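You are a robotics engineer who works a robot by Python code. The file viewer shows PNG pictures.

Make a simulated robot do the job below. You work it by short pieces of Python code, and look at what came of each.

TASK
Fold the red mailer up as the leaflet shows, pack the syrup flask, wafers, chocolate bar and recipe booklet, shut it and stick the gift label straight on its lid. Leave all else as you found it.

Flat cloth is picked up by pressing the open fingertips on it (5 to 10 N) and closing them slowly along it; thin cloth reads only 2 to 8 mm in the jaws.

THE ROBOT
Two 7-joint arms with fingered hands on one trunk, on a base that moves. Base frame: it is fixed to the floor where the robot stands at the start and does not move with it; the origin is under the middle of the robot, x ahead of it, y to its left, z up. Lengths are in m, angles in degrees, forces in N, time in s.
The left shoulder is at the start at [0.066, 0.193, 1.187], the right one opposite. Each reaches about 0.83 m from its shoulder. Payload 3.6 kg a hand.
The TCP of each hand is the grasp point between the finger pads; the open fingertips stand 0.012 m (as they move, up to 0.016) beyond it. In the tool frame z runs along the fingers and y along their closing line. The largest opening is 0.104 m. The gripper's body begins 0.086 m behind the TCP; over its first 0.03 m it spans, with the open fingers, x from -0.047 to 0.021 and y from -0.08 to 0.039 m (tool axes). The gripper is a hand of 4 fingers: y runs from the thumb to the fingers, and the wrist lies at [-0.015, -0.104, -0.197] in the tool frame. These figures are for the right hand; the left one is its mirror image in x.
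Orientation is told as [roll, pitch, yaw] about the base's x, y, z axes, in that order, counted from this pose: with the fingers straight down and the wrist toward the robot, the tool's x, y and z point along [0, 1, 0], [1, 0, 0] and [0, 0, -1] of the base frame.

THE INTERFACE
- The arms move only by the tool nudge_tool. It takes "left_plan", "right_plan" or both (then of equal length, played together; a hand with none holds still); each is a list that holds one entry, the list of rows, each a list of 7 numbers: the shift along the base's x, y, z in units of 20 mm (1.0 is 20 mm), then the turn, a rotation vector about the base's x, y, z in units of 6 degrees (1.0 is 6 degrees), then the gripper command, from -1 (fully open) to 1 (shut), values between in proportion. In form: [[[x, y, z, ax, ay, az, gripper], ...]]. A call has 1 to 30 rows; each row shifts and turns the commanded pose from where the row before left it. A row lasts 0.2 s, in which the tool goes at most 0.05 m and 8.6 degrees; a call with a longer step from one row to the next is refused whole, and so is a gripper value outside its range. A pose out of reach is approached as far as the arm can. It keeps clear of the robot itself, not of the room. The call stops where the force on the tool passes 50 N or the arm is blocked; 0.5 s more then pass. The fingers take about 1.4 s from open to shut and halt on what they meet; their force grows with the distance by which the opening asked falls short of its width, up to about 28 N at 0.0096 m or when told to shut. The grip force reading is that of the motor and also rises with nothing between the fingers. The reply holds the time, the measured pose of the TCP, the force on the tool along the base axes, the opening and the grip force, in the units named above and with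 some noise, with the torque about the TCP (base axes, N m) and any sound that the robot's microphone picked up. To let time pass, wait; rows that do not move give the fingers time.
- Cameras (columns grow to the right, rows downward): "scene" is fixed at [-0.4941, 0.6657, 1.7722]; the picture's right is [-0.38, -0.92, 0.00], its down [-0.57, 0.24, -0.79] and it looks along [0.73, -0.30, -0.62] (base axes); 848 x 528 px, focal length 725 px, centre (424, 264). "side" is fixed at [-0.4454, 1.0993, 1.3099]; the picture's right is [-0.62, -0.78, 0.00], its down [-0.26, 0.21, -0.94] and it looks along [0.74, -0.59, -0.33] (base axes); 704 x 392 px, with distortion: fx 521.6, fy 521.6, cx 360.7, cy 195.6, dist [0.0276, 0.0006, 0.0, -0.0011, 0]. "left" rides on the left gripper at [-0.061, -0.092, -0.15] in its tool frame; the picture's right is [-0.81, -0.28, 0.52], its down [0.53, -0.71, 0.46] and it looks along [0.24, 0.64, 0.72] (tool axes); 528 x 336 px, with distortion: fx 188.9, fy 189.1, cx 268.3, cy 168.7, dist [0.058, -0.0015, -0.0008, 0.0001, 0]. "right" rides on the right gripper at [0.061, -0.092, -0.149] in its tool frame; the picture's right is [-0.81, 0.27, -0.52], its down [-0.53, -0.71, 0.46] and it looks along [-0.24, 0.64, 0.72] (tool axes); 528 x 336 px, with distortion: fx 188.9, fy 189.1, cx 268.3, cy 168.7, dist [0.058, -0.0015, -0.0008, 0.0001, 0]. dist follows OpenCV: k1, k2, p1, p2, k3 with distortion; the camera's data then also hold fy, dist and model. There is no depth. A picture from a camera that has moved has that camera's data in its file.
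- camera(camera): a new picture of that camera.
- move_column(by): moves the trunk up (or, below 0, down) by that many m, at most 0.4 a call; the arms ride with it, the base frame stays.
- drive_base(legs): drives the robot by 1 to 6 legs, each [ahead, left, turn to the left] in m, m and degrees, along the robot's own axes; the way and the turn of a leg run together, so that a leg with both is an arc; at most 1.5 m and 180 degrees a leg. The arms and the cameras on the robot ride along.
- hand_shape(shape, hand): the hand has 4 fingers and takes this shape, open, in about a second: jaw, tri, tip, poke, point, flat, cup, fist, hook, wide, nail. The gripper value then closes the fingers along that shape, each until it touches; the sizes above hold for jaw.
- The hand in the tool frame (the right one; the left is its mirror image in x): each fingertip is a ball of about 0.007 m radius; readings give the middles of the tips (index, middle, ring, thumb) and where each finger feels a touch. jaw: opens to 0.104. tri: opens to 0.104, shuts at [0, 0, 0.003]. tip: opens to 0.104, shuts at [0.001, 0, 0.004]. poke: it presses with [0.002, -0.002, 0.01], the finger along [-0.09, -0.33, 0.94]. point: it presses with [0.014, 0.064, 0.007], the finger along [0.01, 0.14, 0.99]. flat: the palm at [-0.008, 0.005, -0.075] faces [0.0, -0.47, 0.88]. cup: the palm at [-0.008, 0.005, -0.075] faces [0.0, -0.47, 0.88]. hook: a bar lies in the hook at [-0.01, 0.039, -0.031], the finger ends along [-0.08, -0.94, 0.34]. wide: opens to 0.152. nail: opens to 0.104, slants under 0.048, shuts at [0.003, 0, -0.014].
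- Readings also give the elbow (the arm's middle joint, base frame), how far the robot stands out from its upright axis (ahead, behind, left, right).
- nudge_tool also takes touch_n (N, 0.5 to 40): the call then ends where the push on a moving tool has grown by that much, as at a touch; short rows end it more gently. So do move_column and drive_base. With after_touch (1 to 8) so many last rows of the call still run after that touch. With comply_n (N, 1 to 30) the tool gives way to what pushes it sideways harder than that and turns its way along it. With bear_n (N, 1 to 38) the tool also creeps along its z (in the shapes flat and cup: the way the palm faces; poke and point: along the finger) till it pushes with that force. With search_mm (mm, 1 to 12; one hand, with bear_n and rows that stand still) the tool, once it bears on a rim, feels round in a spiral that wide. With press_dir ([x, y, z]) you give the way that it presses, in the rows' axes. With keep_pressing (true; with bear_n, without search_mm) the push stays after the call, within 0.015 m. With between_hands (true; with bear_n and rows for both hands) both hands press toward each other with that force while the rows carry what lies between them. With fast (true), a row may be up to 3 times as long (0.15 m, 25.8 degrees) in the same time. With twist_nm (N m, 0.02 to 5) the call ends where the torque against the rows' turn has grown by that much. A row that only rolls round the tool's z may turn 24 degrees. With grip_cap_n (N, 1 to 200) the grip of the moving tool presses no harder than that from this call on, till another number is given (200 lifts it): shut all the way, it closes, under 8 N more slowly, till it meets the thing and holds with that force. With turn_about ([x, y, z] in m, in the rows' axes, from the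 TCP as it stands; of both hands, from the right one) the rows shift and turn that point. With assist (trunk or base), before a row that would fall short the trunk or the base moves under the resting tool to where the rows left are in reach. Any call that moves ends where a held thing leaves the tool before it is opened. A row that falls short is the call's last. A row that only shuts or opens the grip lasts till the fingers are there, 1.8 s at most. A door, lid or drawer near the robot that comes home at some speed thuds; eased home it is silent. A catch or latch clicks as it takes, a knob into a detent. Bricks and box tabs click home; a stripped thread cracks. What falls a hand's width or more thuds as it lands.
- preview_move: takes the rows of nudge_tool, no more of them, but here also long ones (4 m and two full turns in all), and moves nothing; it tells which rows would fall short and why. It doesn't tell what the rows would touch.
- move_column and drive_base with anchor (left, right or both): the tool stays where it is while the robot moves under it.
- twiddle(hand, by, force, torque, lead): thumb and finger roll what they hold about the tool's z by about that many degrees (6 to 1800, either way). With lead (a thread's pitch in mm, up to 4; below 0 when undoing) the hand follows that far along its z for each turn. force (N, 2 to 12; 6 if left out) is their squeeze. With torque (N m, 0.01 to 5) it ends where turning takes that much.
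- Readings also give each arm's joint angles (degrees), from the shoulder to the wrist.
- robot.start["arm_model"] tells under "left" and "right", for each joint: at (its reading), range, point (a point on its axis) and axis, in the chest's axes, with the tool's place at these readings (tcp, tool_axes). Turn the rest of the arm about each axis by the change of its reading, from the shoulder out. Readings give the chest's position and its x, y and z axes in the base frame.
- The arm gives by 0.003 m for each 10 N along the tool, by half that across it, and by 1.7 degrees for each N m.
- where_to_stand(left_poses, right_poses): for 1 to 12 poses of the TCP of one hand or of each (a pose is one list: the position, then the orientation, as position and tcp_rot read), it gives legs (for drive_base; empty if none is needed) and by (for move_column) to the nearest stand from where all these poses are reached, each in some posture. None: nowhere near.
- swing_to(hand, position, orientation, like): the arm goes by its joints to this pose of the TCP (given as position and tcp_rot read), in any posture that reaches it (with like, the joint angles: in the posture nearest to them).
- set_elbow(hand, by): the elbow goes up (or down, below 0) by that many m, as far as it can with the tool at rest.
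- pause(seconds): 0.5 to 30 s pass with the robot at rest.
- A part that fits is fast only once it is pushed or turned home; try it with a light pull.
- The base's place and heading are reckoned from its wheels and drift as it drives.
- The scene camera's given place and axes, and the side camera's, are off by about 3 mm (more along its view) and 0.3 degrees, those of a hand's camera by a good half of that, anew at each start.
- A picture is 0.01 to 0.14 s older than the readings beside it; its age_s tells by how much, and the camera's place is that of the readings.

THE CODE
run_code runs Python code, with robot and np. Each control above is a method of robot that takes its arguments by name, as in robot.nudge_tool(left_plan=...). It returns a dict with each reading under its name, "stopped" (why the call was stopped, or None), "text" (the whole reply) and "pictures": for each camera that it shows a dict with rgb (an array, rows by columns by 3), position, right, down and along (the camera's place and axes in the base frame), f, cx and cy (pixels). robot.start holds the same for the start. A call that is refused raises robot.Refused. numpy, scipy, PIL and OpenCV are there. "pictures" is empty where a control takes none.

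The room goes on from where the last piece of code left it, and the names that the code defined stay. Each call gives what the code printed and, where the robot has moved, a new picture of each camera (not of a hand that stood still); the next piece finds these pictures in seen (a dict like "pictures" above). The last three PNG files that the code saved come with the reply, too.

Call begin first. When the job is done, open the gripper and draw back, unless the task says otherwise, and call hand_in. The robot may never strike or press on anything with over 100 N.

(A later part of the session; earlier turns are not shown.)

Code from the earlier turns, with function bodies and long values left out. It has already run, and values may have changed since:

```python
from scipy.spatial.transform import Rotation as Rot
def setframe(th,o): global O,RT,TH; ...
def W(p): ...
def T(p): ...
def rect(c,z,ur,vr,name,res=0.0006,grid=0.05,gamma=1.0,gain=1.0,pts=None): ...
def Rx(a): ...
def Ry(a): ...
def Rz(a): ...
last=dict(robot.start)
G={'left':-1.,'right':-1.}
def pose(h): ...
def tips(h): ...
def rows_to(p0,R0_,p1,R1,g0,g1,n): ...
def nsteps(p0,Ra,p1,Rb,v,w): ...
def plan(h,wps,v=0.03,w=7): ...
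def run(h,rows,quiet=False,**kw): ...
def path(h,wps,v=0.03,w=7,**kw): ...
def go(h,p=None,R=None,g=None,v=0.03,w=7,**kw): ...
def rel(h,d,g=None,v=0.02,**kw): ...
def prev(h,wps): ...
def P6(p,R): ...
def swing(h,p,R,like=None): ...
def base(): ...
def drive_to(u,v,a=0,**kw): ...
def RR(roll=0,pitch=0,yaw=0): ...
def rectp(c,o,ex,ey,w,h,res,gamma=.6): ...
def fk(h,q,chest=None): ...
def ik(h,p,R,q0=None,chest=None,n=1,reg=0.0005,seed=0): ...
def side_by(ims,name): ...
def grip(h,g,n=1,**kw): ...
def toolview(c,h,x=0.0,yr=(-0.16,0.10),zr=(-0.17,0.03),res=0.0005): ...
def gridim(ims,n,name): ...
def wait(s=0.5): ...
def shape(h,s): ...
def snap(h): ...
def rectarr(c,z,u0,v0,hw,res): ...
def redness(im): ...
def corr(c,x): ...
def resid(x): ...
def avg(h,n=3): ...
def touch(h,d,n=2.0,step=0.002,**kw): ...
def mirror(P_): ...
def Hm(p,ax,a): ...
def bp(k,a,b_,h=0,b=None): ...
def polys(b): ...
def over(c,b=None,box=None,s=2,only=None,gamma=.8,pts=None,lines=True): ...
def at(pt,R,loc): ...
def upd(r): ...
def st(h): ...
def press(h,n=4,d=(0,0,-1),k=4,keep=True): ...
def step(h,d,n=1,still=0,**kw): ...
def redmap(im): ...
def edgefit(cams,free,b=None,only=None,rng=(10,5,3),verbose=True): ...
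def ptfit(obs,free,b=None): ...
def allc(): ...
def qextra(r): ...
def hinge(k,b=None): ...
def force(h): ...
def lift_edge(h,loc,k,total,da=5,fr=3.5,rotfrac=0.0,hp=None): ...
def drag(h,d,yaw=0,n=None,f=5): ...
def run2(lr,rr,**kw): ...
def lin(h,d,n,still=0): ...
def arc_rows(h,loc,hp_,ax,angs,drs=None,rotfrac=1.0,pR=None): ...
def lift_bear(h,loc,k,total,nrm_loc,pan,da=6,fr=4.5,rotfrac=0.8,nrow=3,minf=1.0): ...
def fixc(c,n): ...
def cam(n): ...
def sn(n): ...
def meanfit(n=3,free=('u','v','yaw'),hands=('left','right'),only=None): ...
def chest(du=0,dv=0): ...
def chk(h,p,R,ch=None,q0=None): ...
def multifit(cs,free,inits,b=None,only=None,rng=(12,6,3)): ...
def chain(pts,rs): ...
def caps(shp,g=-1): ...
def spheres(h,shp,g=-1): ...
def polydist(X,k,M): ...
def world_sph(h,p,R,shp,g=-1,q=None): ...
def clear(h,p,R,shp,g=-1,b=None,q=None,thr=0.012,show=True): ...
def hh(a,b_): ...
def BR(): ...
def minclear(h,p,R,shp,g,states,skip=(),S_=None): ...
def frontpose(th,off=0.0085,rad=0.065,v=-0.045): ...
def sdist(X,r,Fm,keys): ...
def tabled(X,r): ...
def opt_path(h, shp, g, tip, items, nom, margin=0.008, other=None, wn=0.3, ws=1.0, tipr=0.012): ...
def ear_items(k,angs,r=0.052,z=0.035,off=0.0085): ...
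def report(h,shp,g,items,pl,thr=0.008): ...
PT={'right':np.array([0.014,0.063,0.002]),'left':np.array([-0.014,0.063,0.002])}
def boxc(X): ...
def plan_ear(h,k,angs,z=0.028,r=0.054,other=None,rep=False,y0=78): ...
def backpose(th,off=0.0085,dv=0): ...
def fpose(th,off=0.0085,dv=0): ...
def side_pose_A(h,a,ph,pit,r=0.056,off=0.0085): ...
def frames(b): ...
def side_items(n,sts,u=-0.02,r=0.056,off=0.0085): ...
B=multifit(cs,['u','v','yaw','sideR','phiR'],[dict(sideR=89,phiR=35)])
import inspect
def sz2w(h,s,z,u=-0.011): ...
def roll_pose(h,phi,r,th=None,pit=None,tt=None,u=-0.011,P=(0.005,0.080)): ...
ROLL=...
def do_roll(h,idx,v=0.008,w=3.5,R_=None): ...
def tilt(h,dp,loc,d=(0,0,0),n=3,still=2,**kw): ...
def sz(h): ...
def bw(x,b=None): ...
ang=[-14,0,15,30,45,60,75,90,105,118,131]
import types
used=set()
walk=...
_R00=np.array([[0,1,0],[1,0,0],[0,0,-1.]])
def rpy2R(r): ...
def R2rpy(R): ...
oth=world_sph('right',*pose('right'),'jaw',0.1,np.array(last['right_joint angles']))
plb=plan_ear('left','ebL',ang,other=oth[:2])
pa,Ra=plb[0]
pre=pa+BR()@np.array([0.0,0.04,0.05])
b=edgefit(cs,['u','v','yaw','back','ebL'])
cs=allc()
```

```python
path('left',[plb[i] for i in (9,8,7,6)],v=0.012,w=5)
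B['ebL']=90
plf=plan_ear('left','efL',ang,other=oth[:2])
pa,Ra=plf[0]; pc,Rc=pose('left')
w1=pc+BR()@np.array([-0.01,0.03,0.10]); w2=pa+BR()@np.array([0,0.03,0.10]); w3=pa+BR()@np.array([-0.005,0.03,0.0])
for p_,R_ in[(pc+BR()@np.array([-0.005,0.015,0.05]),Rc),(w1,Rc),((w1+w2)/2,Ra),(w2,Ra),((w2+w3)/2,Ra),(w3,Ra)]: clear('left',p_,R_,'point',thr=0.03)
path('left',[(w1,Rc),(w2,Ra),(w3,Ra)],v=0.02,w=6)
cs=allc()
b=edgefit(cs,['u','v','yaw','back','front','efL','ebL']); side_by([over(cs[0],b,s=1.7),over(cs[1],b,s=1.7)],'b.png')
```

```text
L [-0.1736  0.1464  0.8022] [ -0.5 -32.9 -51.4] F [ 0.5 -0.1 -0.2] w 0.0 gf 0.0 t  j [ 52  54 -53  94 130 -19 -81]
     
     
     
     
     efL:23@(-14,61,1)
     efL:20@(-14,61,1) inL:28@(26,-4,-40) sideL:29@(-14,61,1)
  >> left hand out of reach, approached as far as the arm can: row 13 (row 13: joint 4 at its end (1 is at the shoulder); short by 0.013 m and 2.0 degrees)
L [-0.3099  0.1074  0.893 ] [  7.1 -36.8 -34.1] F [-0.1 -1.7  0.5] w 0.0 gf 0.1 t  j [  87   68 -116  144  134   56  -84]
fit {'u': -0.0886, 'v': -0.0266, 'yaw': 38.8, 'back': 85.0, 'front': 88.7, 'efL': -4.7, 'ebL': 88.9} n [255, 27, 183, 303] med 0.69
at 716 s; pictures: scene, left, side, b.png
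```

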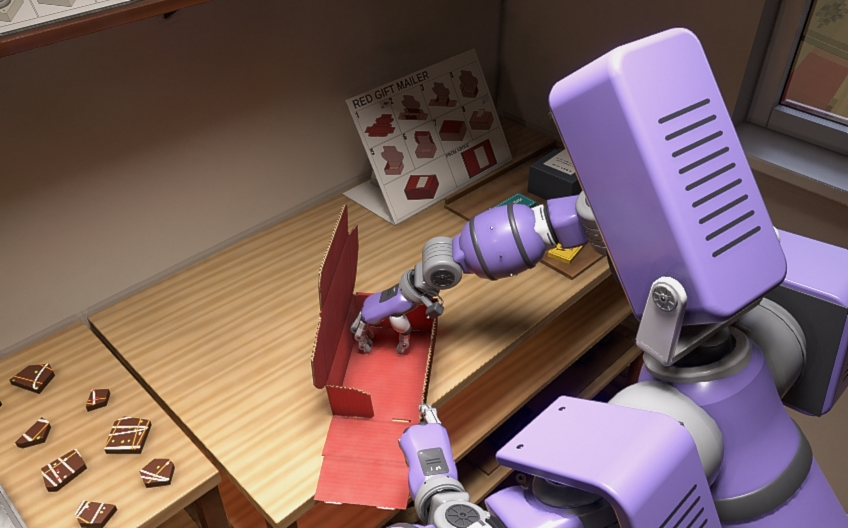

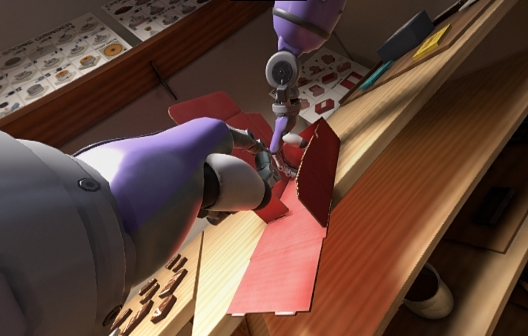

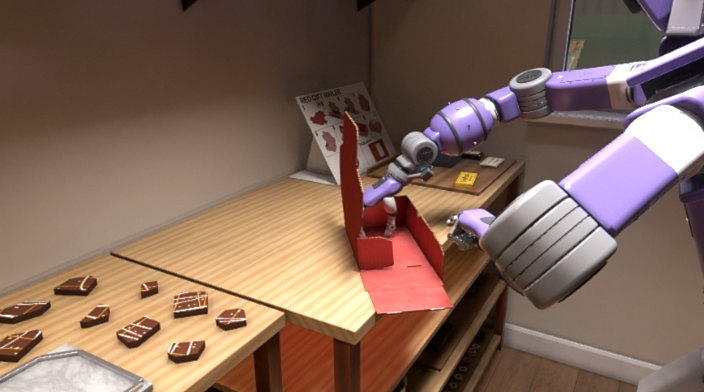

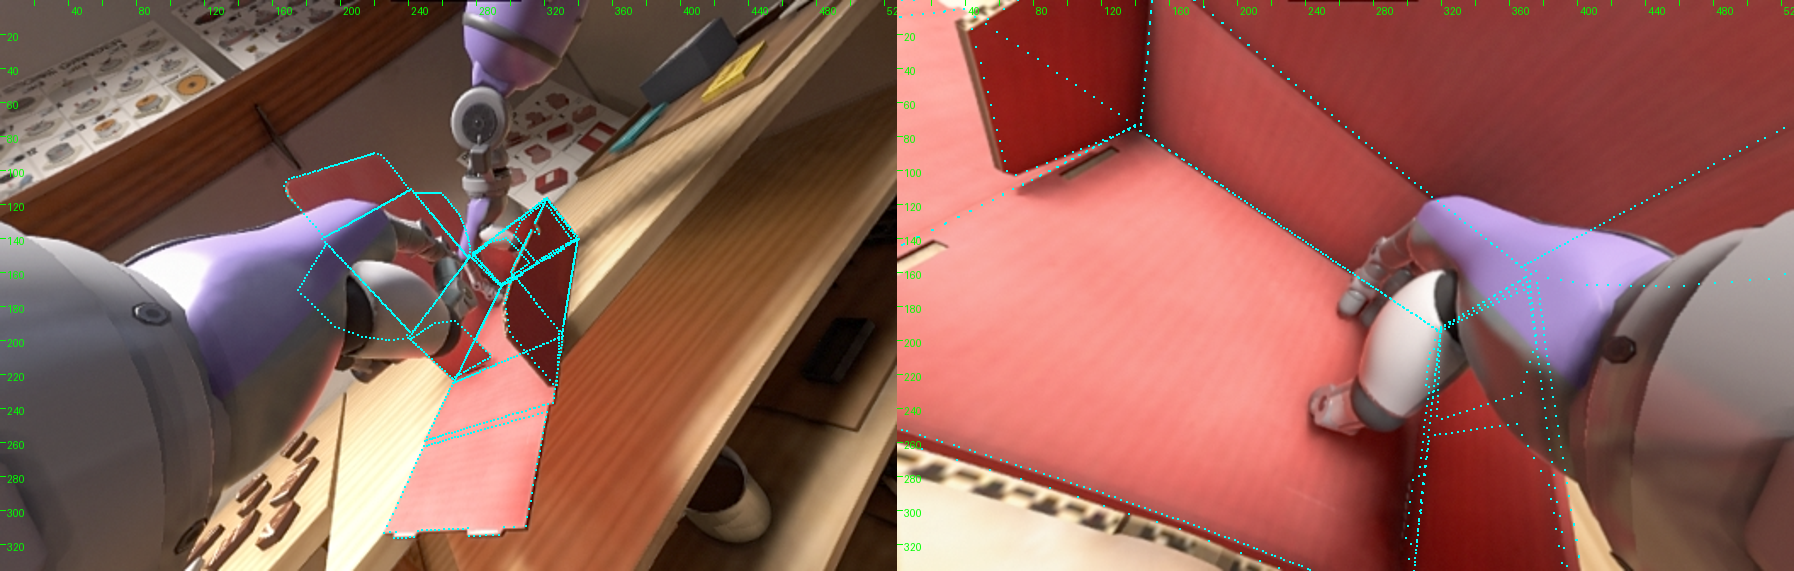

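```python
B.update(ebL=89,front=89,efL=-2)
plf=plan_ear('left','efL',[-18]+ang[1:],other=oth[:2]); pa,Ra=plf[0]; pc,Rc=pose('left')
for t in (0,.25,.5,.75,1): clear('left',pc+(pa-pc)*t,Ra,'point',thr=0.03)
print(robot.preview_move(left_plan=[plan('left',plf,0.03,8)])['text'])
r=go('left',pa,Ra,v=0.012)
if not r['stopped']:
  for i in range(1,len(ang)):
    print(ang[i],end=' '); r=go('left',*plf[i],v=0.008,w=4)
    if r['stopped'] or np.linalg.norm(force('left'))>4.5: break
st('right')
cs=allc(); side_by([over(cs[0],s=1.7,lines=False),over(cs[1],s=1.7,lines=False)],'b.png')
```

```text
efL:29@(-14,61,1)
     efL:9@(-14,61,1)
     efL:10@(-14,61,1)
     efL:15@(-14,61,1) sideL:28@(-14,61,1) inL:29@(26,-4,-40)
every row is in reach
left fingertips at the last pose, as now bent (base frame): [[0.289, 0.386, 0.833], [0.224, 0.452, 0.844], [0.228, 0.468, 0.847], [0.252, 0.404, 0.836]]
L [-0.306   0.0726  0.7945] [ 10.7 -38.  -30. ] F [0.9 0.6 0.3] w 0.0 gf 0.0 t  j [  72   48 -116  125  126   72  -80]
0 L [-0.2976  0.0888  0.7955] [  9.2 -37.4 -30.7] F [-0.8 -0.7 -0.2] w 0.0 gf 0.0 t  j [  76   52 -117  125  125   67  -76]
15 L [-0.2851  0.0996  0.7938] [  8.8 -37.  -33.2] F [-0.6  0.3  0.4] w 0.0 gf 0.0 t [[-0.0109, 0.0697, 0.0051], None, None, None] j [  78   55 -118  123  124   61  -73]
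30 L [-0.2729  0.1058  0.7966] [  8.2 -36.4 -34.3] F [-1.8  0.1 -0.3] w 0.096 gf 0.1 t [[-0.0108, 0.0681, 0.0055], None, None, None] j [  81   56 -117  122  125   56  -71]
45 L [-0.2564  0.1106  0.7945] [  7.7 -36.  -36.6] F [-0.6  0.8  0.2] w 0.0002 gf 0.1 t [[-0.01, 0.0708, 0.0047], None, None, None] j [  83   57 -116  119  124   49  -67]
60 L [-0.2424  0.1089  0.7973] [  6.6 -35.2 -37.6] F [-1.1 -0.6  0.1] w 0.096 gf 0.0 t [[-0.0106, 0.0683, 0.0045], None, None, None] j [  85   57 -115  117  126   44  -66]
75 L [-0.227   0.1066  0.7979] [  6.2 -35.3 -39.5] F [-1.7  0.6 -0.1] w 0.096 gf 0.1 t [[-0.0095, 0.0684, 0.0062], None, None, None] j [  86   56 -114  114  124   40  -63]
90 L [-0.212   0.0999  0.7987] [  5.8 -34.4 -41. ] F [-0.4  0.5  0.6] w 0.0002 gf 0.1 t [[-0.0177, 0.0701, 0.0047], None, None, None] j [  90   54 -115  112  125   37  -61]
105 L [-0.1996  0.0914  0.796 ] [  5.8 -34.2 -47.2] F [0.3 0.4 0.4] w 0.0958 gf 0.1 t [[-0.0194, 0.0688, 0.005], None, None, None] j [  90   53 -113  107  117   28  -54]
118 L [-0.1893  0.0823  0.798 ] [  5.1 -33.5 -51.3] F [ 0.5  0.8 -0.4] w 0.0958 gf 0.2 t [[-0.0183, 0.0673, 0.0058], None, None, None] j [  91   52 -111  103  108   21  -45]
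131 L [-0.1839  0.073   0.7989] [  4.4 -33.8 -56.2] F [-0.4  1.4 -0.1] w 0.0 gf 0.1 t [[-0.0197, 0.0693, 0.0056], None, None, None] j [  91   50 -110   99   88   17  -25]
R [-0.0485 -0.0511  0.8147] [ 0.  -0.1 38.4] F [-0.1 -0.2 11.8] w 0.0468 gf 0.2 t [[0.01, 0.0321, 0.0111], [-0.0084, 0.0298, 0.0118], None, [0.0039, -0.0349, 0.0117]] j [ 109   24 -111   66   86  -28   10]
at 728 s; pictures: scene, left, side, b.png
```

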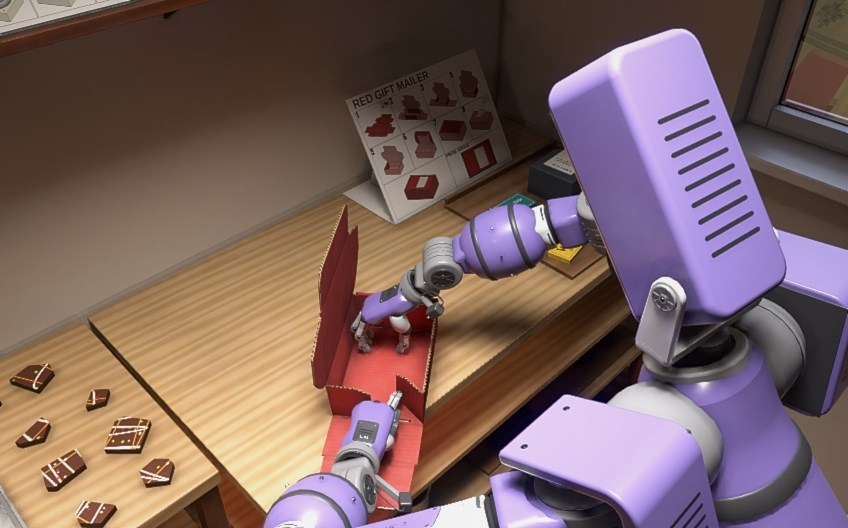

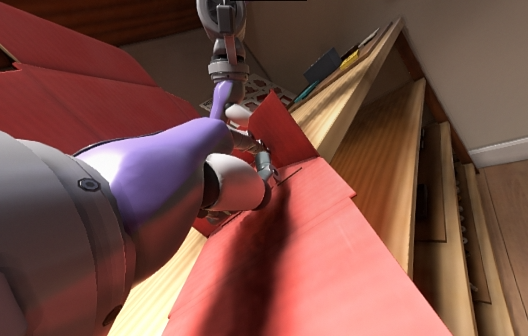

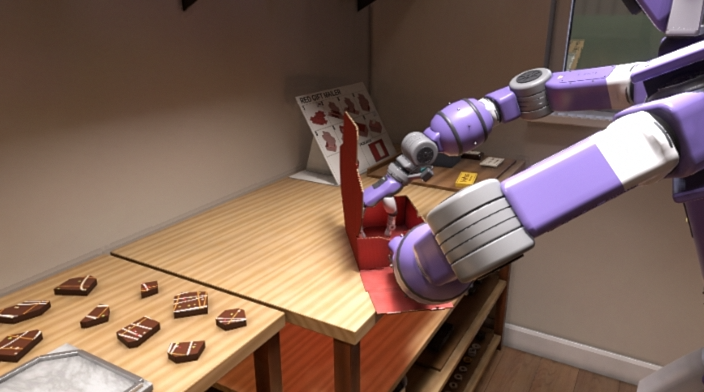

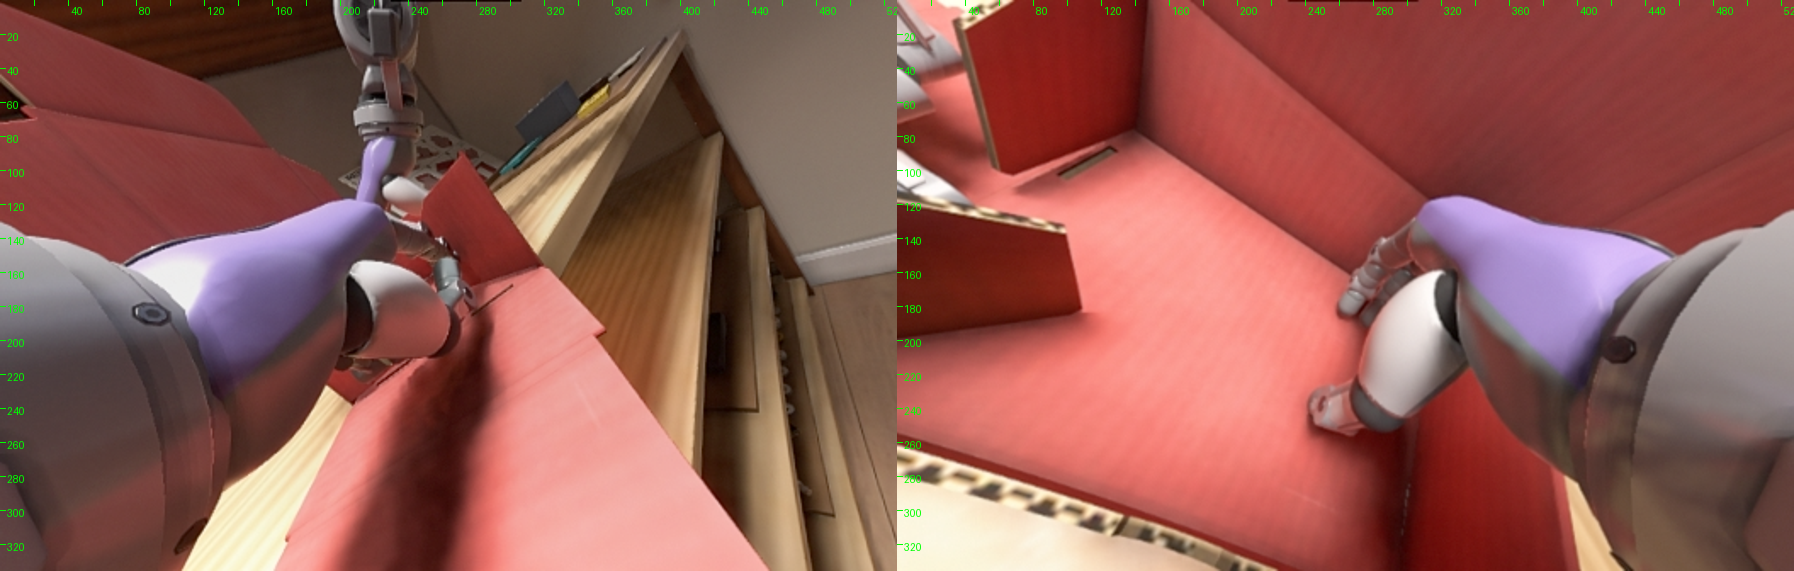

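```python
path('left',[plf[i] for i in (9,8,7,6)],v=0.012,w=5)
rel('left',BR()@np.array([0.0,0.04,0.03]))
B['efL']=89
cs=allc(); b=edgefit(cs,['u','v','yaw','back','front','efL','ebL','lid']); side_by([over(cs[0],b,s=1.7),over(cs[1],b,s=1.7)],'b.png')
SA=[(-8,0,-80),(0,0,-80),(10,2,-78),(20,4,-76),(32,7,-72),(45,10,-66),(58,14,-58),(70,18,-50),(80,22,-43),(87,28,-38),(90,35,-35)]
q=None
for a_,f_,pt_ in SA:
    p_,R_=side_pose_A('left',a_,f_,pt_); print(a_,end=' '); q=chk('left',p_,R_,q0=q); clear('left',p_,R_,'point',b=dict(B,sideL=a_,phiL=f_),q=q,thr=0.02)
```

```text
L [-0.2268  0.1044  0.7976] [  6.1 -34.6 -39.2] F [ 0.3  0.6 -0.9] w 0.096 gf 0.0 t  j [  84   57 -111  114  126   38  -66]
L [-0.2527  0.1364  0.8271] [  6.1 -34.6 -39.3] F [ 0.6 -0.1 -0.3] w 0.096 gf 0.1 t  j [  86   66 -112  123  124   36  -66]
fit {'u': -0.0886, 'v': -0.0277, 'yaw': 38.6, 'back': 83.3, 'front': 90.4, 'efL': 91.4, 'ebL': 87.2, 'lid': 8.2} n [243, 43, 184, 306] med 0.58
-8 left [-0.2627  0.1785  0.7117] [ -0. -80. -46.] err 0.012 [ 46.  19. -55.  13.  18. 102.  25.] marg 10 elb [-0.51  0.28  0.9 ]
     inL:2@(-14,61,1)
0 left [-0.2643  0.1805  0.7313] [ -0. -80. -46.] err 0.000 [ 35.  25. -36.  37.   3.  90.  28.] marg 24 elb [-0.56  0.32  0.9 ]
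     inL:2@(-14,61,1)
10 left [-0.2653  0.1815  0.7586] [  0. -78. -46.] err 0.000 [ 28.  32. -32.  56.   2.  78.  29.] marg 37 elb [-0.6   0.35  0.91]
     inL:2@(-14,61,1)
20 left [-0.2631  0.1784  0.7854] [ -0. -76. -46.] err 0.000 [ 23.  36. -29.  69.   2.  69.  30.] marg 46 elb [-0.62  0.37  0.92]
     inL:2@(-14,61,1)
32 left [-0.2574  0.1708  0.8165] [ -0. -72. -46.] err 0.000 [ 19.  41. -27.  83.   4.  56.  31.] marg 58 elb [-0.63  0.39  0.94]
     inL:2@(-14,61,1)
45 left [-0.2478  0.1579  0.8467] [  0. -66. -46.] err 0.000 [ 19.  49. -29.  96.   9.  42.  29.] marg 47 elb [-0.63  0.42  0.97]
     inL:2@(-14,61,1)
58 left [-0.2348  0.1407  0.8727] [ -0. -58. -46.] err 0.000 [ 23.  55. -31. 107.  11.  25.  31.] marg 36 elb [-0.62  0.44  0.99]
     inL:2@(-14,61,1)
70 left [-0.2199  0.1213  0.8909] [  0. -50. -46.] err 0.000 [ 32.  58. -37. 114.   8.  10.  39.] marg 29 elb [-0.59  0.45  1.01]
     inL:2@(-14,61,1)
80 left [-0.2058  0.103   0.9008] [ -0. -43. -46.] err 0.000 [ 46.  60. -48. 118.  37.  -3.  17.] marg 26 elb [-0.55  0.46  1.03]
     inL:2@(-14,61,1)
87 left [-0.1936  0.0872  0.9039] [  0. -38. -46.] err 0.000 [ 48.  55. -44. 118.  49. -15.   4.] marg 26 elb [-0.54  0.44  1.01]
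     inL:2@(-14,61,1)
90 left [-0.186   0.0776  0.9029] [  0. -35. -46.] err 0.000 [ 49.  51. -42. 117.  51. -23.   2.] marg 26 elb [-0.53  0.43  1.  ]
     inL:2@(-14,61,1)
at 732 s; pictures: scene, left, side, b.png
```

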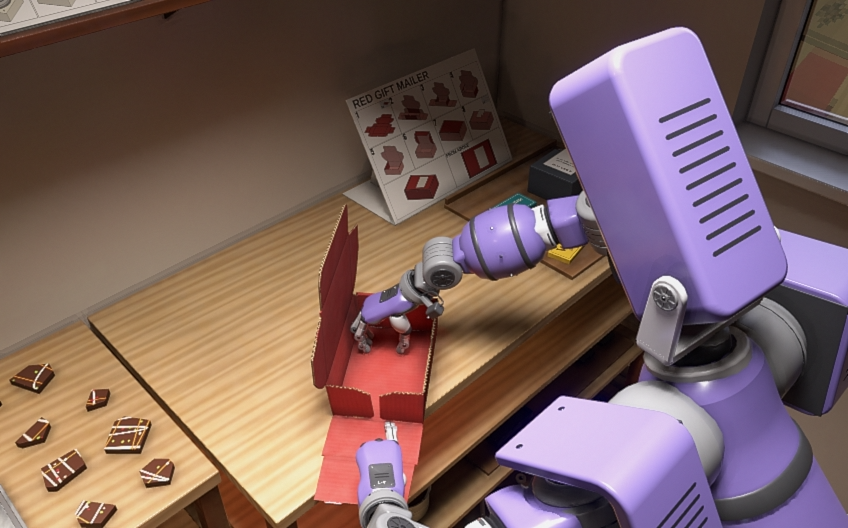

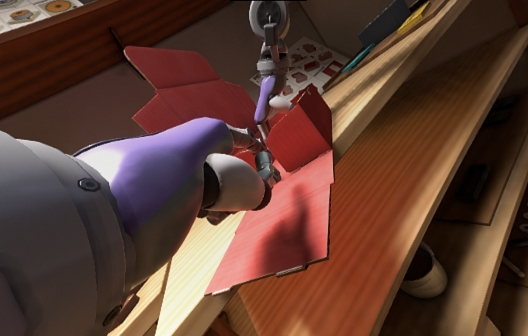

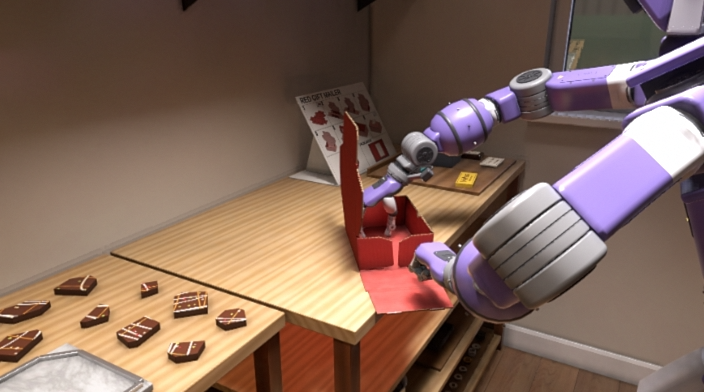

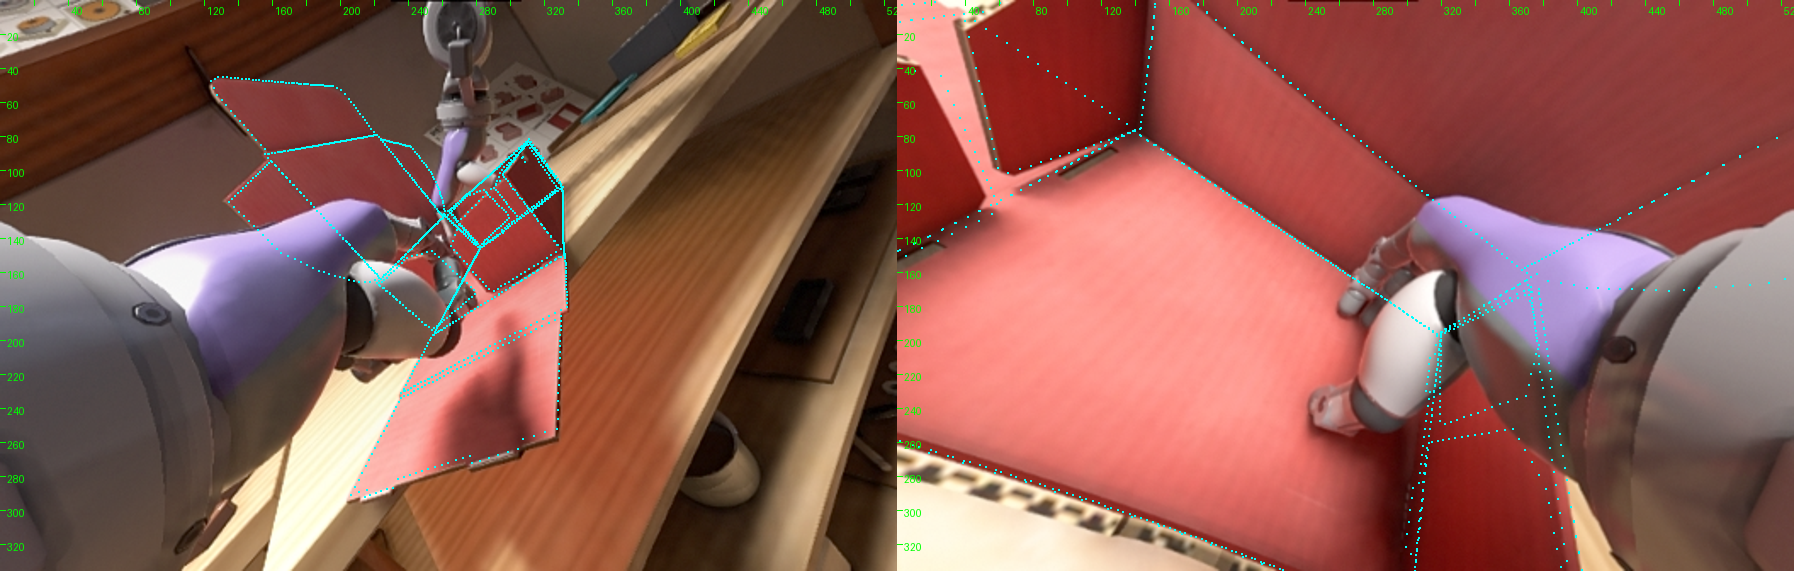

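```python
B.update(u=-0.088,v=-0.028,yaw=38.7,efL=91,ebL=89,front=90)
SA=[(-3,0,-73),(3,0,-73),(10,2,-73),(20,4,-72),(32,7,-70),(45,10,-66),(58,14,-58),(70,18,-50),(80,22,-43),(87,28,-38),(90,35,-35)]
def fp(x,pit,yaw=-85): R_=BR()@RR(0,pit,yaw); return at(bw(x),R_,PT['left']),R_
wp=[fp([-0.02,0.25,0.07],-38),fp([-0.02,0.305,0.04],-50),fp([-0.02,0.305,-0.018],-70),side_pose_A('left',*SA[0])]
for p_,R_ in wp: q=chk('left',p_,R_); clear('left',p_,R_,'point',q=q,thr=0.03)
print(robot.preview_move(left_plan=[plan('left',wp+[side_pose_A('left',*s_) for s_ in SA[1:]],0.05,12)])['text'])
```

```text
left [-0.2849  0.2011  0.8343] [ -0. -38. -46.] err 0.000 [ 43.  79. -65. 115.  49.  21.   5.] marg 29 elb [-0.59  0.5   1.11]
     
left [-0.3132  0.2376  0.7945] [  0. -50. -46.] err 0.000 [ 34.  74. -66.  98.  40.  48.   8.] marg 46 elb [-0.6   0.49  1.08]
     
left [-0.3004  0.2241  0.725 ] [  0. -70. -46.] err 0.000 [ 40.  46. -75.  54.  36.  84.  13.] marg 31 elb [-0.56  0.4   0.96]
     inL:24@(-14,61,1)
left [-0.2694  0.1859  0.7259] [ -0. -73. -46.] err 0.000 [ 41.  39. -69.  50.  31.  82.  15.] marg 33 elb [-0.55  0.37  0.94]
     inL:9@(-14,61,1)
every row is in reach
left fingertips at the last pose, as now bent (base frame): [[0.29, 0.398, 0.938], [0.218, 0.456, 0.946], [0.22, 0.473, 0.948], [0.252, 0.411, 0.942]]
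at 732 s; pictures: scene, side
```

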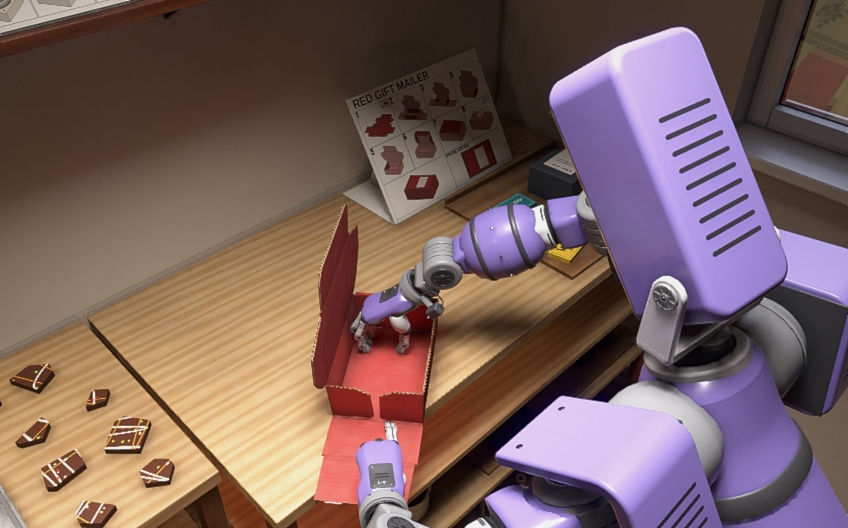

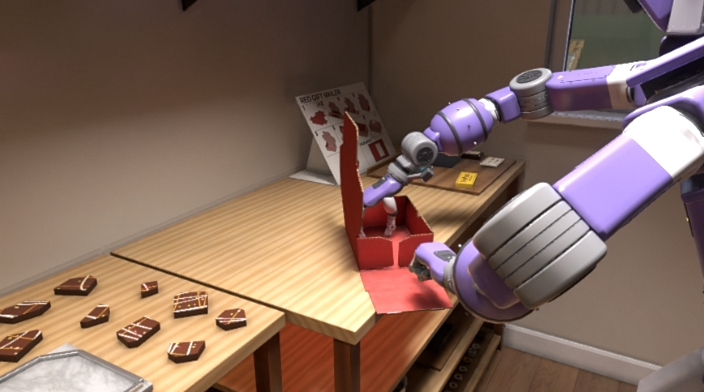

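```python
r=path('left',wp,v=0.015,w=5)
if not r['stopped']:
  for s_ in SA[1:6]:
    print(s_,end=' '); r=go('left',*side_pose_A('left',*s_),v=0.008,w=4)
    if r['stopped'] or np.linalg.norm(force('left'))>5: break
st('right')
cs=allc(); b=edgefit(cs,['u','v','yaw','sideL','phiL'],b=dict(B,sideL=45,phiL=10)); side_by([over(cs[0],b,s=1.7),over(cs[1],b,s=1.7)],'b.png')
```

```text
L [-0.2683  0.1871  0.726 ] [ -0.6 -72.9 -45.6] F [-0.2 -0.1  1.2] w 0.096 gf 0.1 t  j [  59   38 -112   50   63   93    6]
(3, 0, -73) L [-0.2719  0.1851  0.7399] [  1.  -72.9 -47.3] F [ 0.8 -0.1 -0.4] w 0.096 gf 0.0 t [[-0.0142, 0.0683, -0.0188], None, None, None] j [  61   42 -112   57   62   90    2]
(10, 2, -73) L [-0.2687  0.1857  0.7616] [ -0.1 -73.4 -46.2] F [ 0.   0.5 -0.6] w 0.096 gf 0.0 t [[-0.01, 0.0691, -0.0028], None, None, None] j [  64   46 -114   64   63   89    0]
(20, 4, -72) L [-0.2663  0.1821  0.7859] [  0.3 -71.8 -47. ] F [-0.9 -0.1 -0.8] w 0.0001 gf 0.1 t [[-0.0092, 0.0688, 0.005], None, None, None] j [  68   51 -114   74   62   83   -2]
(32, 7, -70) L [-0.259   0.1735  0.8163] [ -0.4 -70.  -45.8] F [0.1 0.7 0.7] w 0.0959 gf 0.1 t [[-0.0096, 0.0683, 0.0049], None, None, None] j [  72   57 -113   85   62   75   -5]
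(45, 10, -66) L [-0.2484  0.1578  0.8465] [ -0.3 -66.1 -45.9] F [-0.5  0.5 -0.9] w 0.0959 gf 0.0 t [[-0.0103, 0.0685, 0.0053], None, None, None] j [  78   61 -113   96   64   65   -8]
R [-0.0491 -0.05    0.8152] [ 0.   0.  38.5] F [ 0.7 -0.9 12.7] w 0.0471 gf 0.0 t [[0.0098, 0.0316, 0.0121], None, None, [0.0039, -0.0355, 0.0122]] j [ 108   24 -110   66   87  -28    9]
fit {'u': -0.0889, 'v': -0.0265, 'yaw': 38.8, 'sideL': 49.5, 'phiL': -0.1} n [188, 40, 268, 307] med 0.75
at 742 s; pictures: scene, left, side, b.png
```

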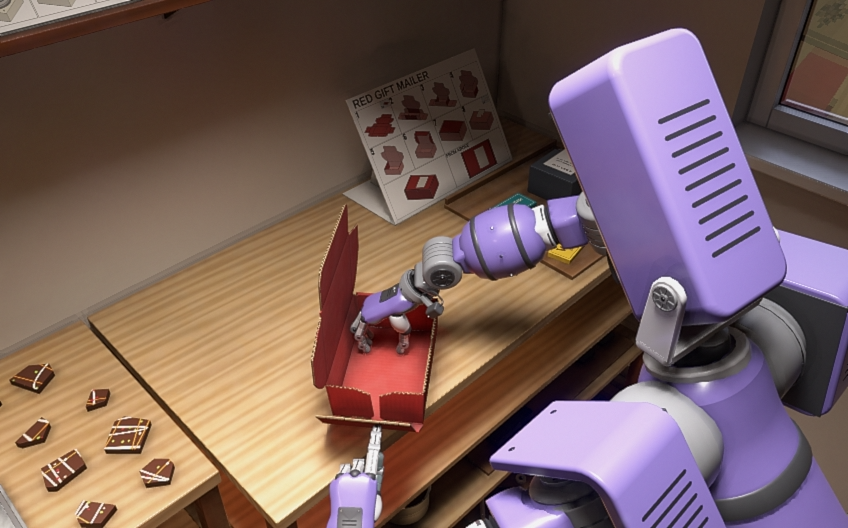

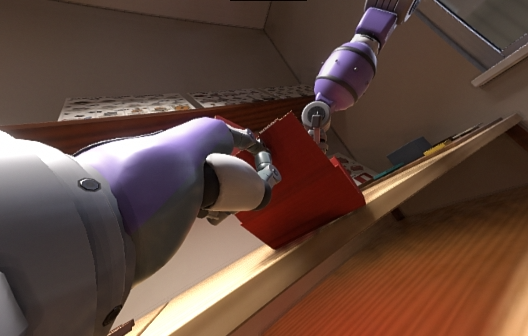

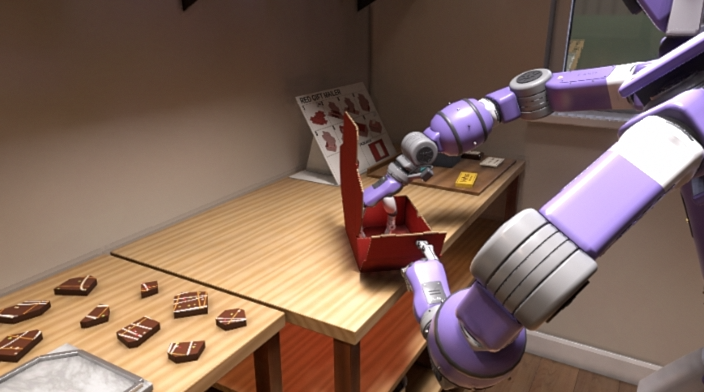

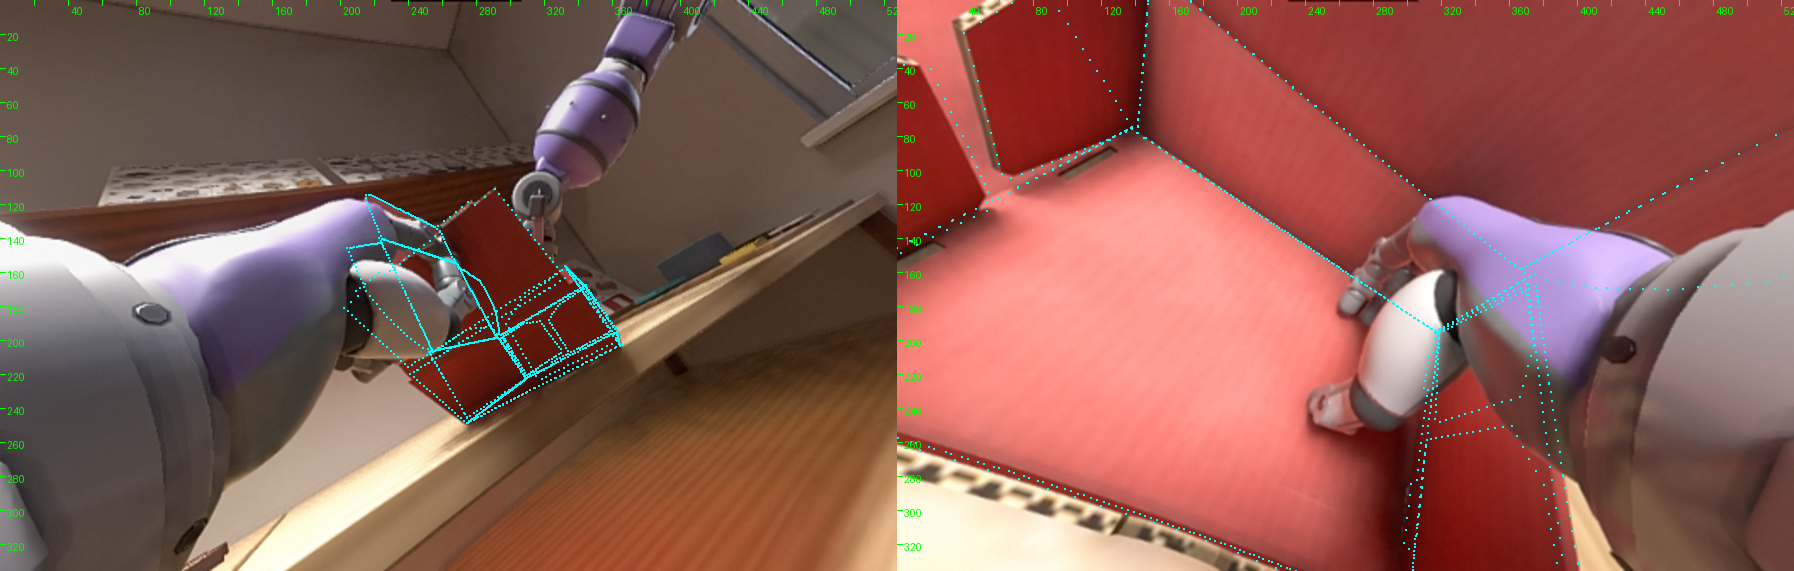

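```python
for s_ in SA[6:]:
    print(s_,end=' '); r=go('left',*side_pose_A('left',*s_),v=0.007,w=4)
    if r['stopped'] or np.linalg.norm(force('left'))>5: break
st('right')
cs=allc(); b=edgefit(cs,['u','v','yaw','sideL','phiL'],b=dict(B,sideL=90,phiL=32)); side_by([over(cs[0],b,s=1.7),over(cs[1],b,s=1.7,lines=False)],'b.png')
side_by([over(cs[2],b,box=(260,260,520,500),s=3,lines=False),over(cs[3],b,box=(300,130,500,330),s=3.6,lines=False)],'a.png')
```

```text
(58, 14, -58) L [-0.2352  0.1421  0.8735] [  0.1 -58.  -46.5] F [-1.3  0.8  0. ] w 0.0 gf 0.1 t [[-0.0134, 0.071, 0.0033], None, None, None] j [  84   66 -111  107   69   48  -11]
(70, 18, -50) L [-0.2212  0.1203  0.8907] [  0.  -50.2 -46.4] F [-0.4  0.5 -0.4] w 0.0959 gf 0.0 t [[-0.0165, 0.0672, 0.0054], None, None, None] j [  91   67 -110  114   81   33  -19]
(80, 22, -43) L [-0.2047  0.1041  0.9005] [ -0.4 -42.9 -46.2] F [-0.6  0.6  0.1] w 0.0 gf 0.0 t [[-0.0192, 0.0681, 0.0048], None, None, None] j [  95   66 -107  117  101   21  -34]
(87, 28, -38) L [-0.1955  0.0876  0.9042] [  0.4 -38.3 -46.8] F [-1.1  1.8  0.6] w 0.0962 gf 0.1 t [[-0.0176, 0.0679, 0.0053], None, None, None] j [ 103   62 -112  118  124   19  -53]
(90, 35, -35) L [-0.1861  0.0786  0.9024] [ -0.2 -34.6 -45.9] F [-0.7 -0.1  0.4] w 0.0962 gf 0.0 t [[-0.0188, 0.0681, 0.005], None, None, None] j [ 110   58 -118  117  136   20  -59]
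R [-0.0481 -0.0508  0.8148] [-0.1 -0.1 38.6] F [ 0.3 -0.  12.8] w 0.0479 gf 0.1 t [[0.0095, 0.0333, 0.0115], None, None, [0.0028, -0.0347, 0.012]] j [ 109   24 -110   66   86  -28   10]
fit {'u': -0.0895, 'v': -0.0258, 'yaw': 39.2, 'sideL': 88.7, 'phiL': 62.8} n [239, 34, 201, 303] med 0.79
at 748 s; pictures: scene, left, side, b.png, a.png
```

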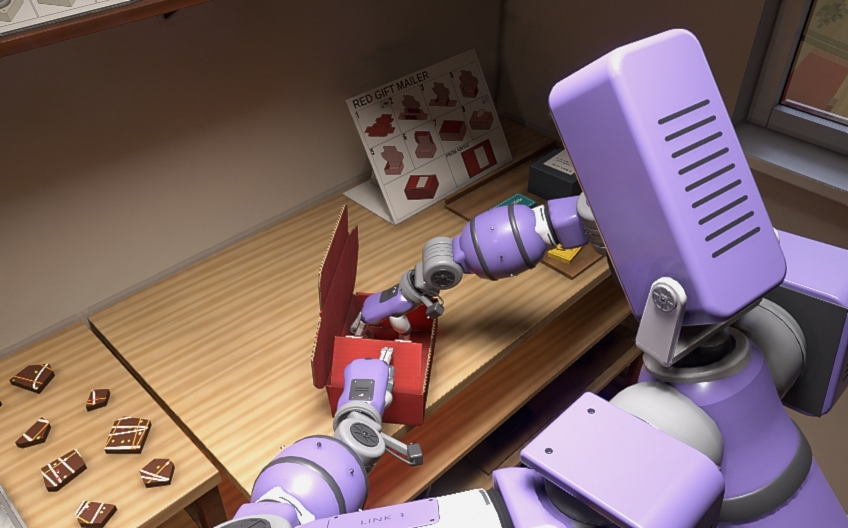

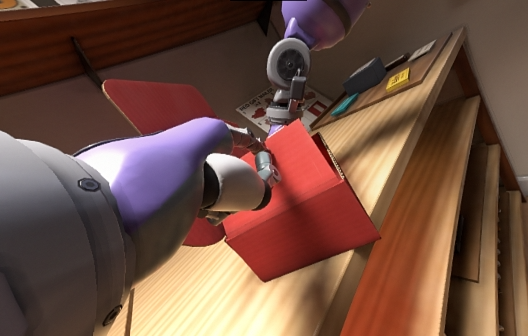

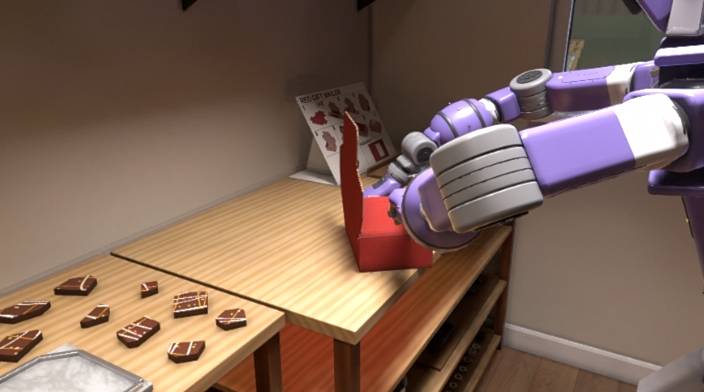

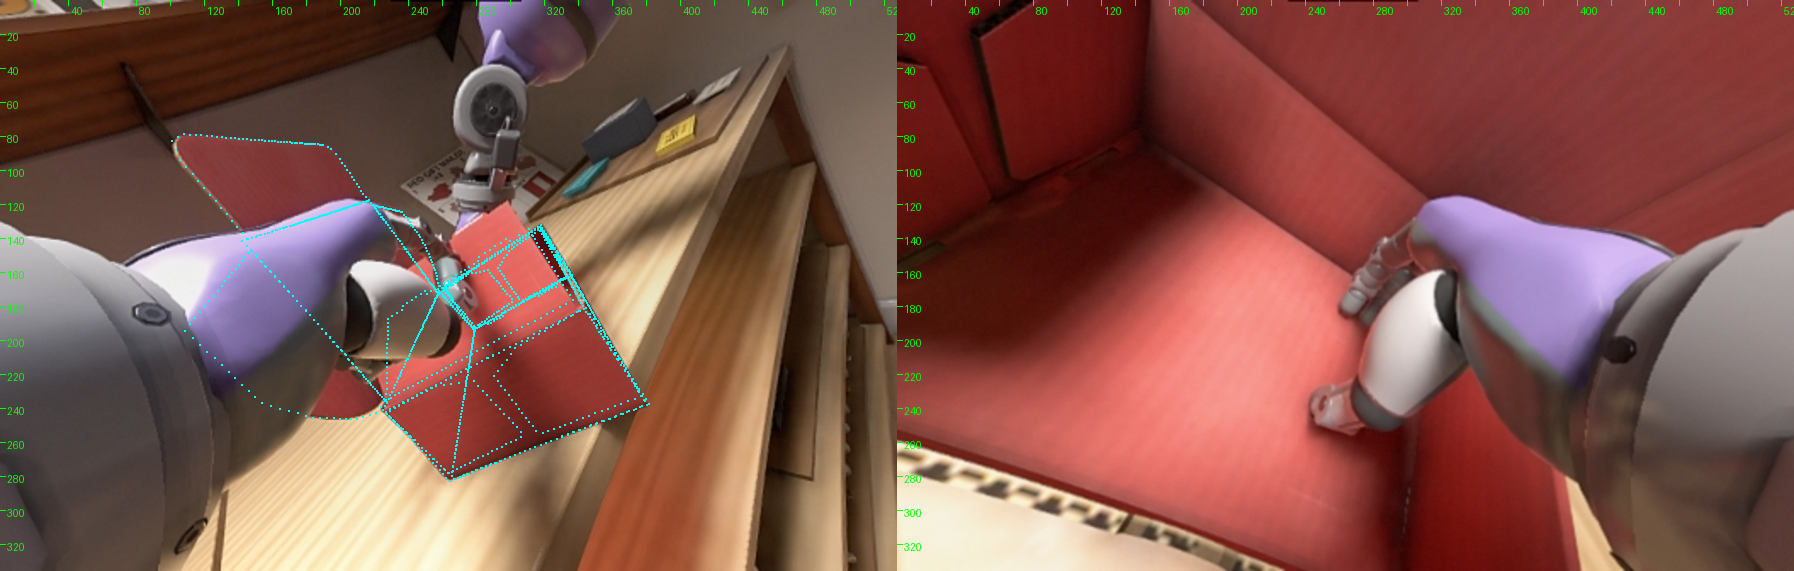

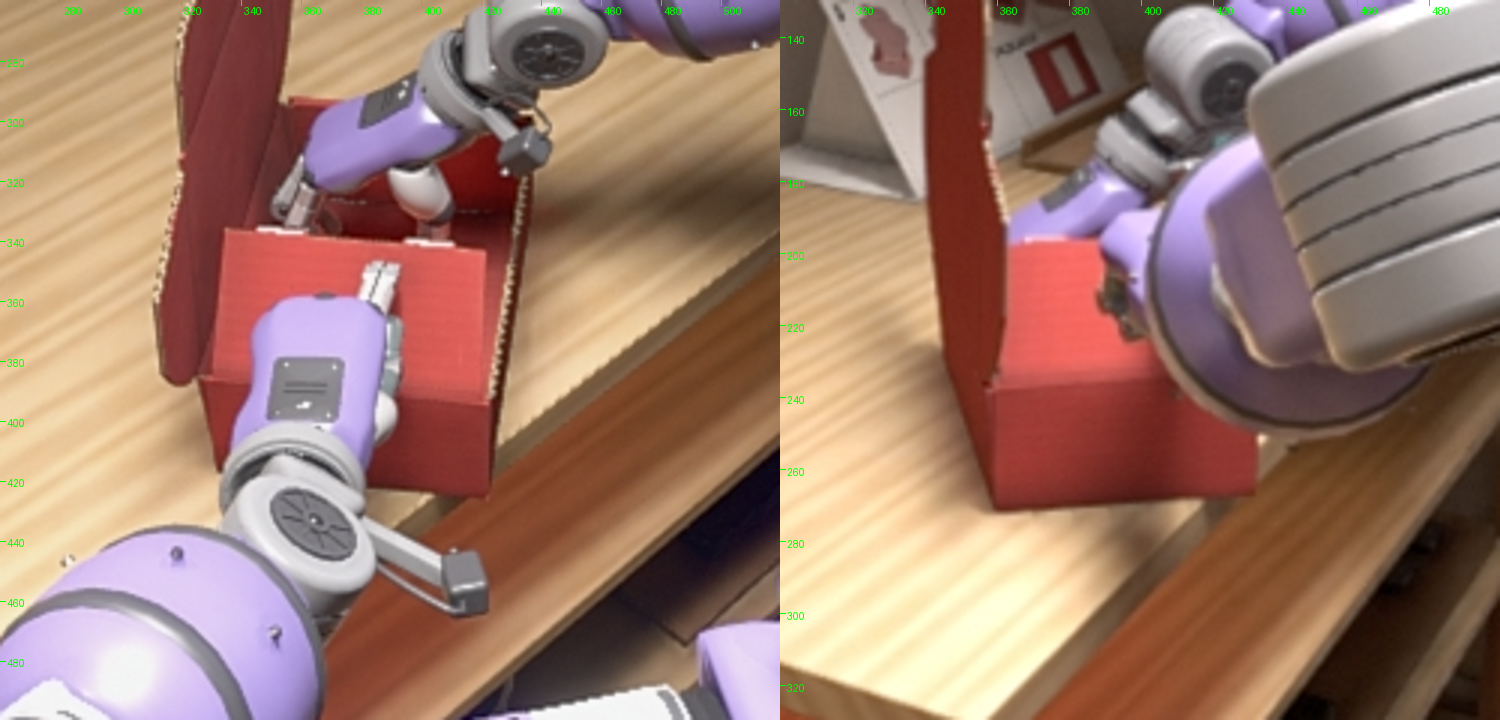

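```python
B.update(sideL=90,phiL=35)
shape('left','jaw'); st('left'); sz('left')
oth=world_sph('right',*pose('right'),'jaw',0.1,np.array(last['right_joint angles']))
for w_ in ROLL[::3]:
    p_,R_,g_,_=roll_pose('left',*w_); print(w_[0],hh(world_sph('left',p_,R_,'jaw',g_),oth))
print(robot.preview_move(left_plan=[plan('left',[roll_pose('left',*w_)[:3] for w_ in ROLL[:11]],0.03,8)])['text'])
do_roll('left',[0,1,2,3,4])
cs=allc(); side_by([over(cs[0],s=1.7,lines=False),over(cs[1],s=1.7,lines=False)],'b.png')
side_by([over(cs[2],b,box=(260,260,520,500),s=3,lines=False),over(cs[3],b,box=(300,130,500,330),s=3.6,lines=False)],'a.png')
```

```text
jaw [[-0.0062, 0.0583, 0.0035], [0.0112, 0.0602, 0.0042], [0.0272, 0.06, 0.0], [-0.0009, -0.0594, 0.0026]] 0.1014
L [-0.1857  0.0779  0.903 ] [ -0.2 -34.6 -46. ] F [-1.1  1.5  0.6] w 0.1014 gf 0.0 t [None, [0.0067, 0.0627, 0.0107], None, None] j [ 110   58 -118  117  136   20  -59]
   s,z [[0.0246, 0.1317], [0.025, 0.1322], [0.021, 0.1355], [-0.0729, 0.0656]]
35 (np.float64(0.076), array([-0.006,  0.056,  0.004]), array([ 0.061, -0.095, -0.152]))
78 (np.float64(0.063), array([-0.006 ,  0.0459, -0.033 ]), array([ 0.061, -0.095, -0.152]))
115 (np.float64(0.059), array([-0.004,  0.03 , -0.081]), array([ 0.061, -0.095, -0.152]))
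150 (np.float64(0.056), array([-0.004,  0.03 , -0.081]), array([ 0.061, -0.095, -0.152]))
180 (np.float64(0.061), array([-0.0036,  0.0222, -0.0856]), array([ 0.061, -0.095, -0.152]))
left hand would fall short: row 8, 9, 10, 11 (row 8: joint 3, 5 at its end (1 is at the shoulder); short by 0.004 m and 5.0 degrees; another posture of the arm reaches the last pose; with assist the robot looks for a place from which the rows are in reach)
left fingertips at the last pose, as now bent (base frame): [[0.326, 0.381, 0.835], [0.336, 0.395, 0.834], [0.345, 0.409, 0.838], [0.23, 0.441, 0.863]]
35 g -0.88 L [-0.1822  0.0705  0.9033] [  0.  -34.9 -51.6] F [-0.6  2.3  1.1] w 0.0963 gf 0.0 t [None, [0.0079, 0.0582, 0.0119], None, None] j [ 104   58 -109  113  126   10  -53]
    tips s,z [[0.0292, 0.1298], [0.03, 0.1306], [0.0286, 0.1337], [-0.0634, 0.0668]]
50 g -0.62 L [-0.1694  0.0589  0.8997] [ -0.1 -35.1 -51. ] F [-1.9  1.3  0.9] w 0.0596 gf 0.1 t [None, [0.0099, 0.04, 0.0122], None, None] j [ 104   54 -110  111  128   12  -53]
    tips s,z [[0.0328, 0.1158], [0.0352, 0.119], [0.036, 0.1235], [-0.0243, 0.0768]]
65 g -0.30 L [-0.161   0.0432  0.8916] [  0.3 -36.7 -51.4] F [-0.4  1.4  1.4] w 0.0676 gf 0.2 t [None, [0.0094, 0.0396, 0.0123], None, None] j [ 100   52 -106  108  124   12  -51]
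    tips s,z [[0.0529, 0.1128], [0.0509, 0.1105], [0.0499, 0.115], [-0.0166, 0.0623]]
78 g -0.20 L [-0.1574  0.0418  0.885 ] [  0.  -29.8 -51.5] F [-0.7  1.7  1. ] w 0.0627 gf 0.0 t [None, [0.011, 0.0387, 0.0117], None, None] j [ 113   46 -120  107  138   13  -55]
    tips s,z [[0.0556, 0.099], [0.056, 0.0994], [0.0539, 0.1028], [-0.0127, 0.0614]]
90 g -0.15 L [-0.1544  0.0355  0.8807] [ -0.4 -21.7 -51.4] F [-0.4 -0.4  2. ] w 0.0596 gf 0.1 t [None, [0.0117, 0.0377, 0.0118], None, [0.0002, -0.031, 0.0063]] j [ 125   38 -133  105  151   13  -56]
    tips s,z [[0.0627, 0.0899], [0.0634, 0.0886], [0.0629, 0.0934], [-0.0067, 0.0627]]
R [-0.0466 -0.0523  0.8141] [-0.3 -0.2 38.7] F [ 2.2 -2.7 12.6] w 0.0471 gf 0.0 t [[0.0094, 0.0321, 0.0117], [-0.0054, 0.0289, 0.0112], None, [0.0038, -0.0363, 0.0127]] j [ 108   24 -110   66   86  -28    9]
at 755 s; pictures: scene, left, side, b.png, a.png
```

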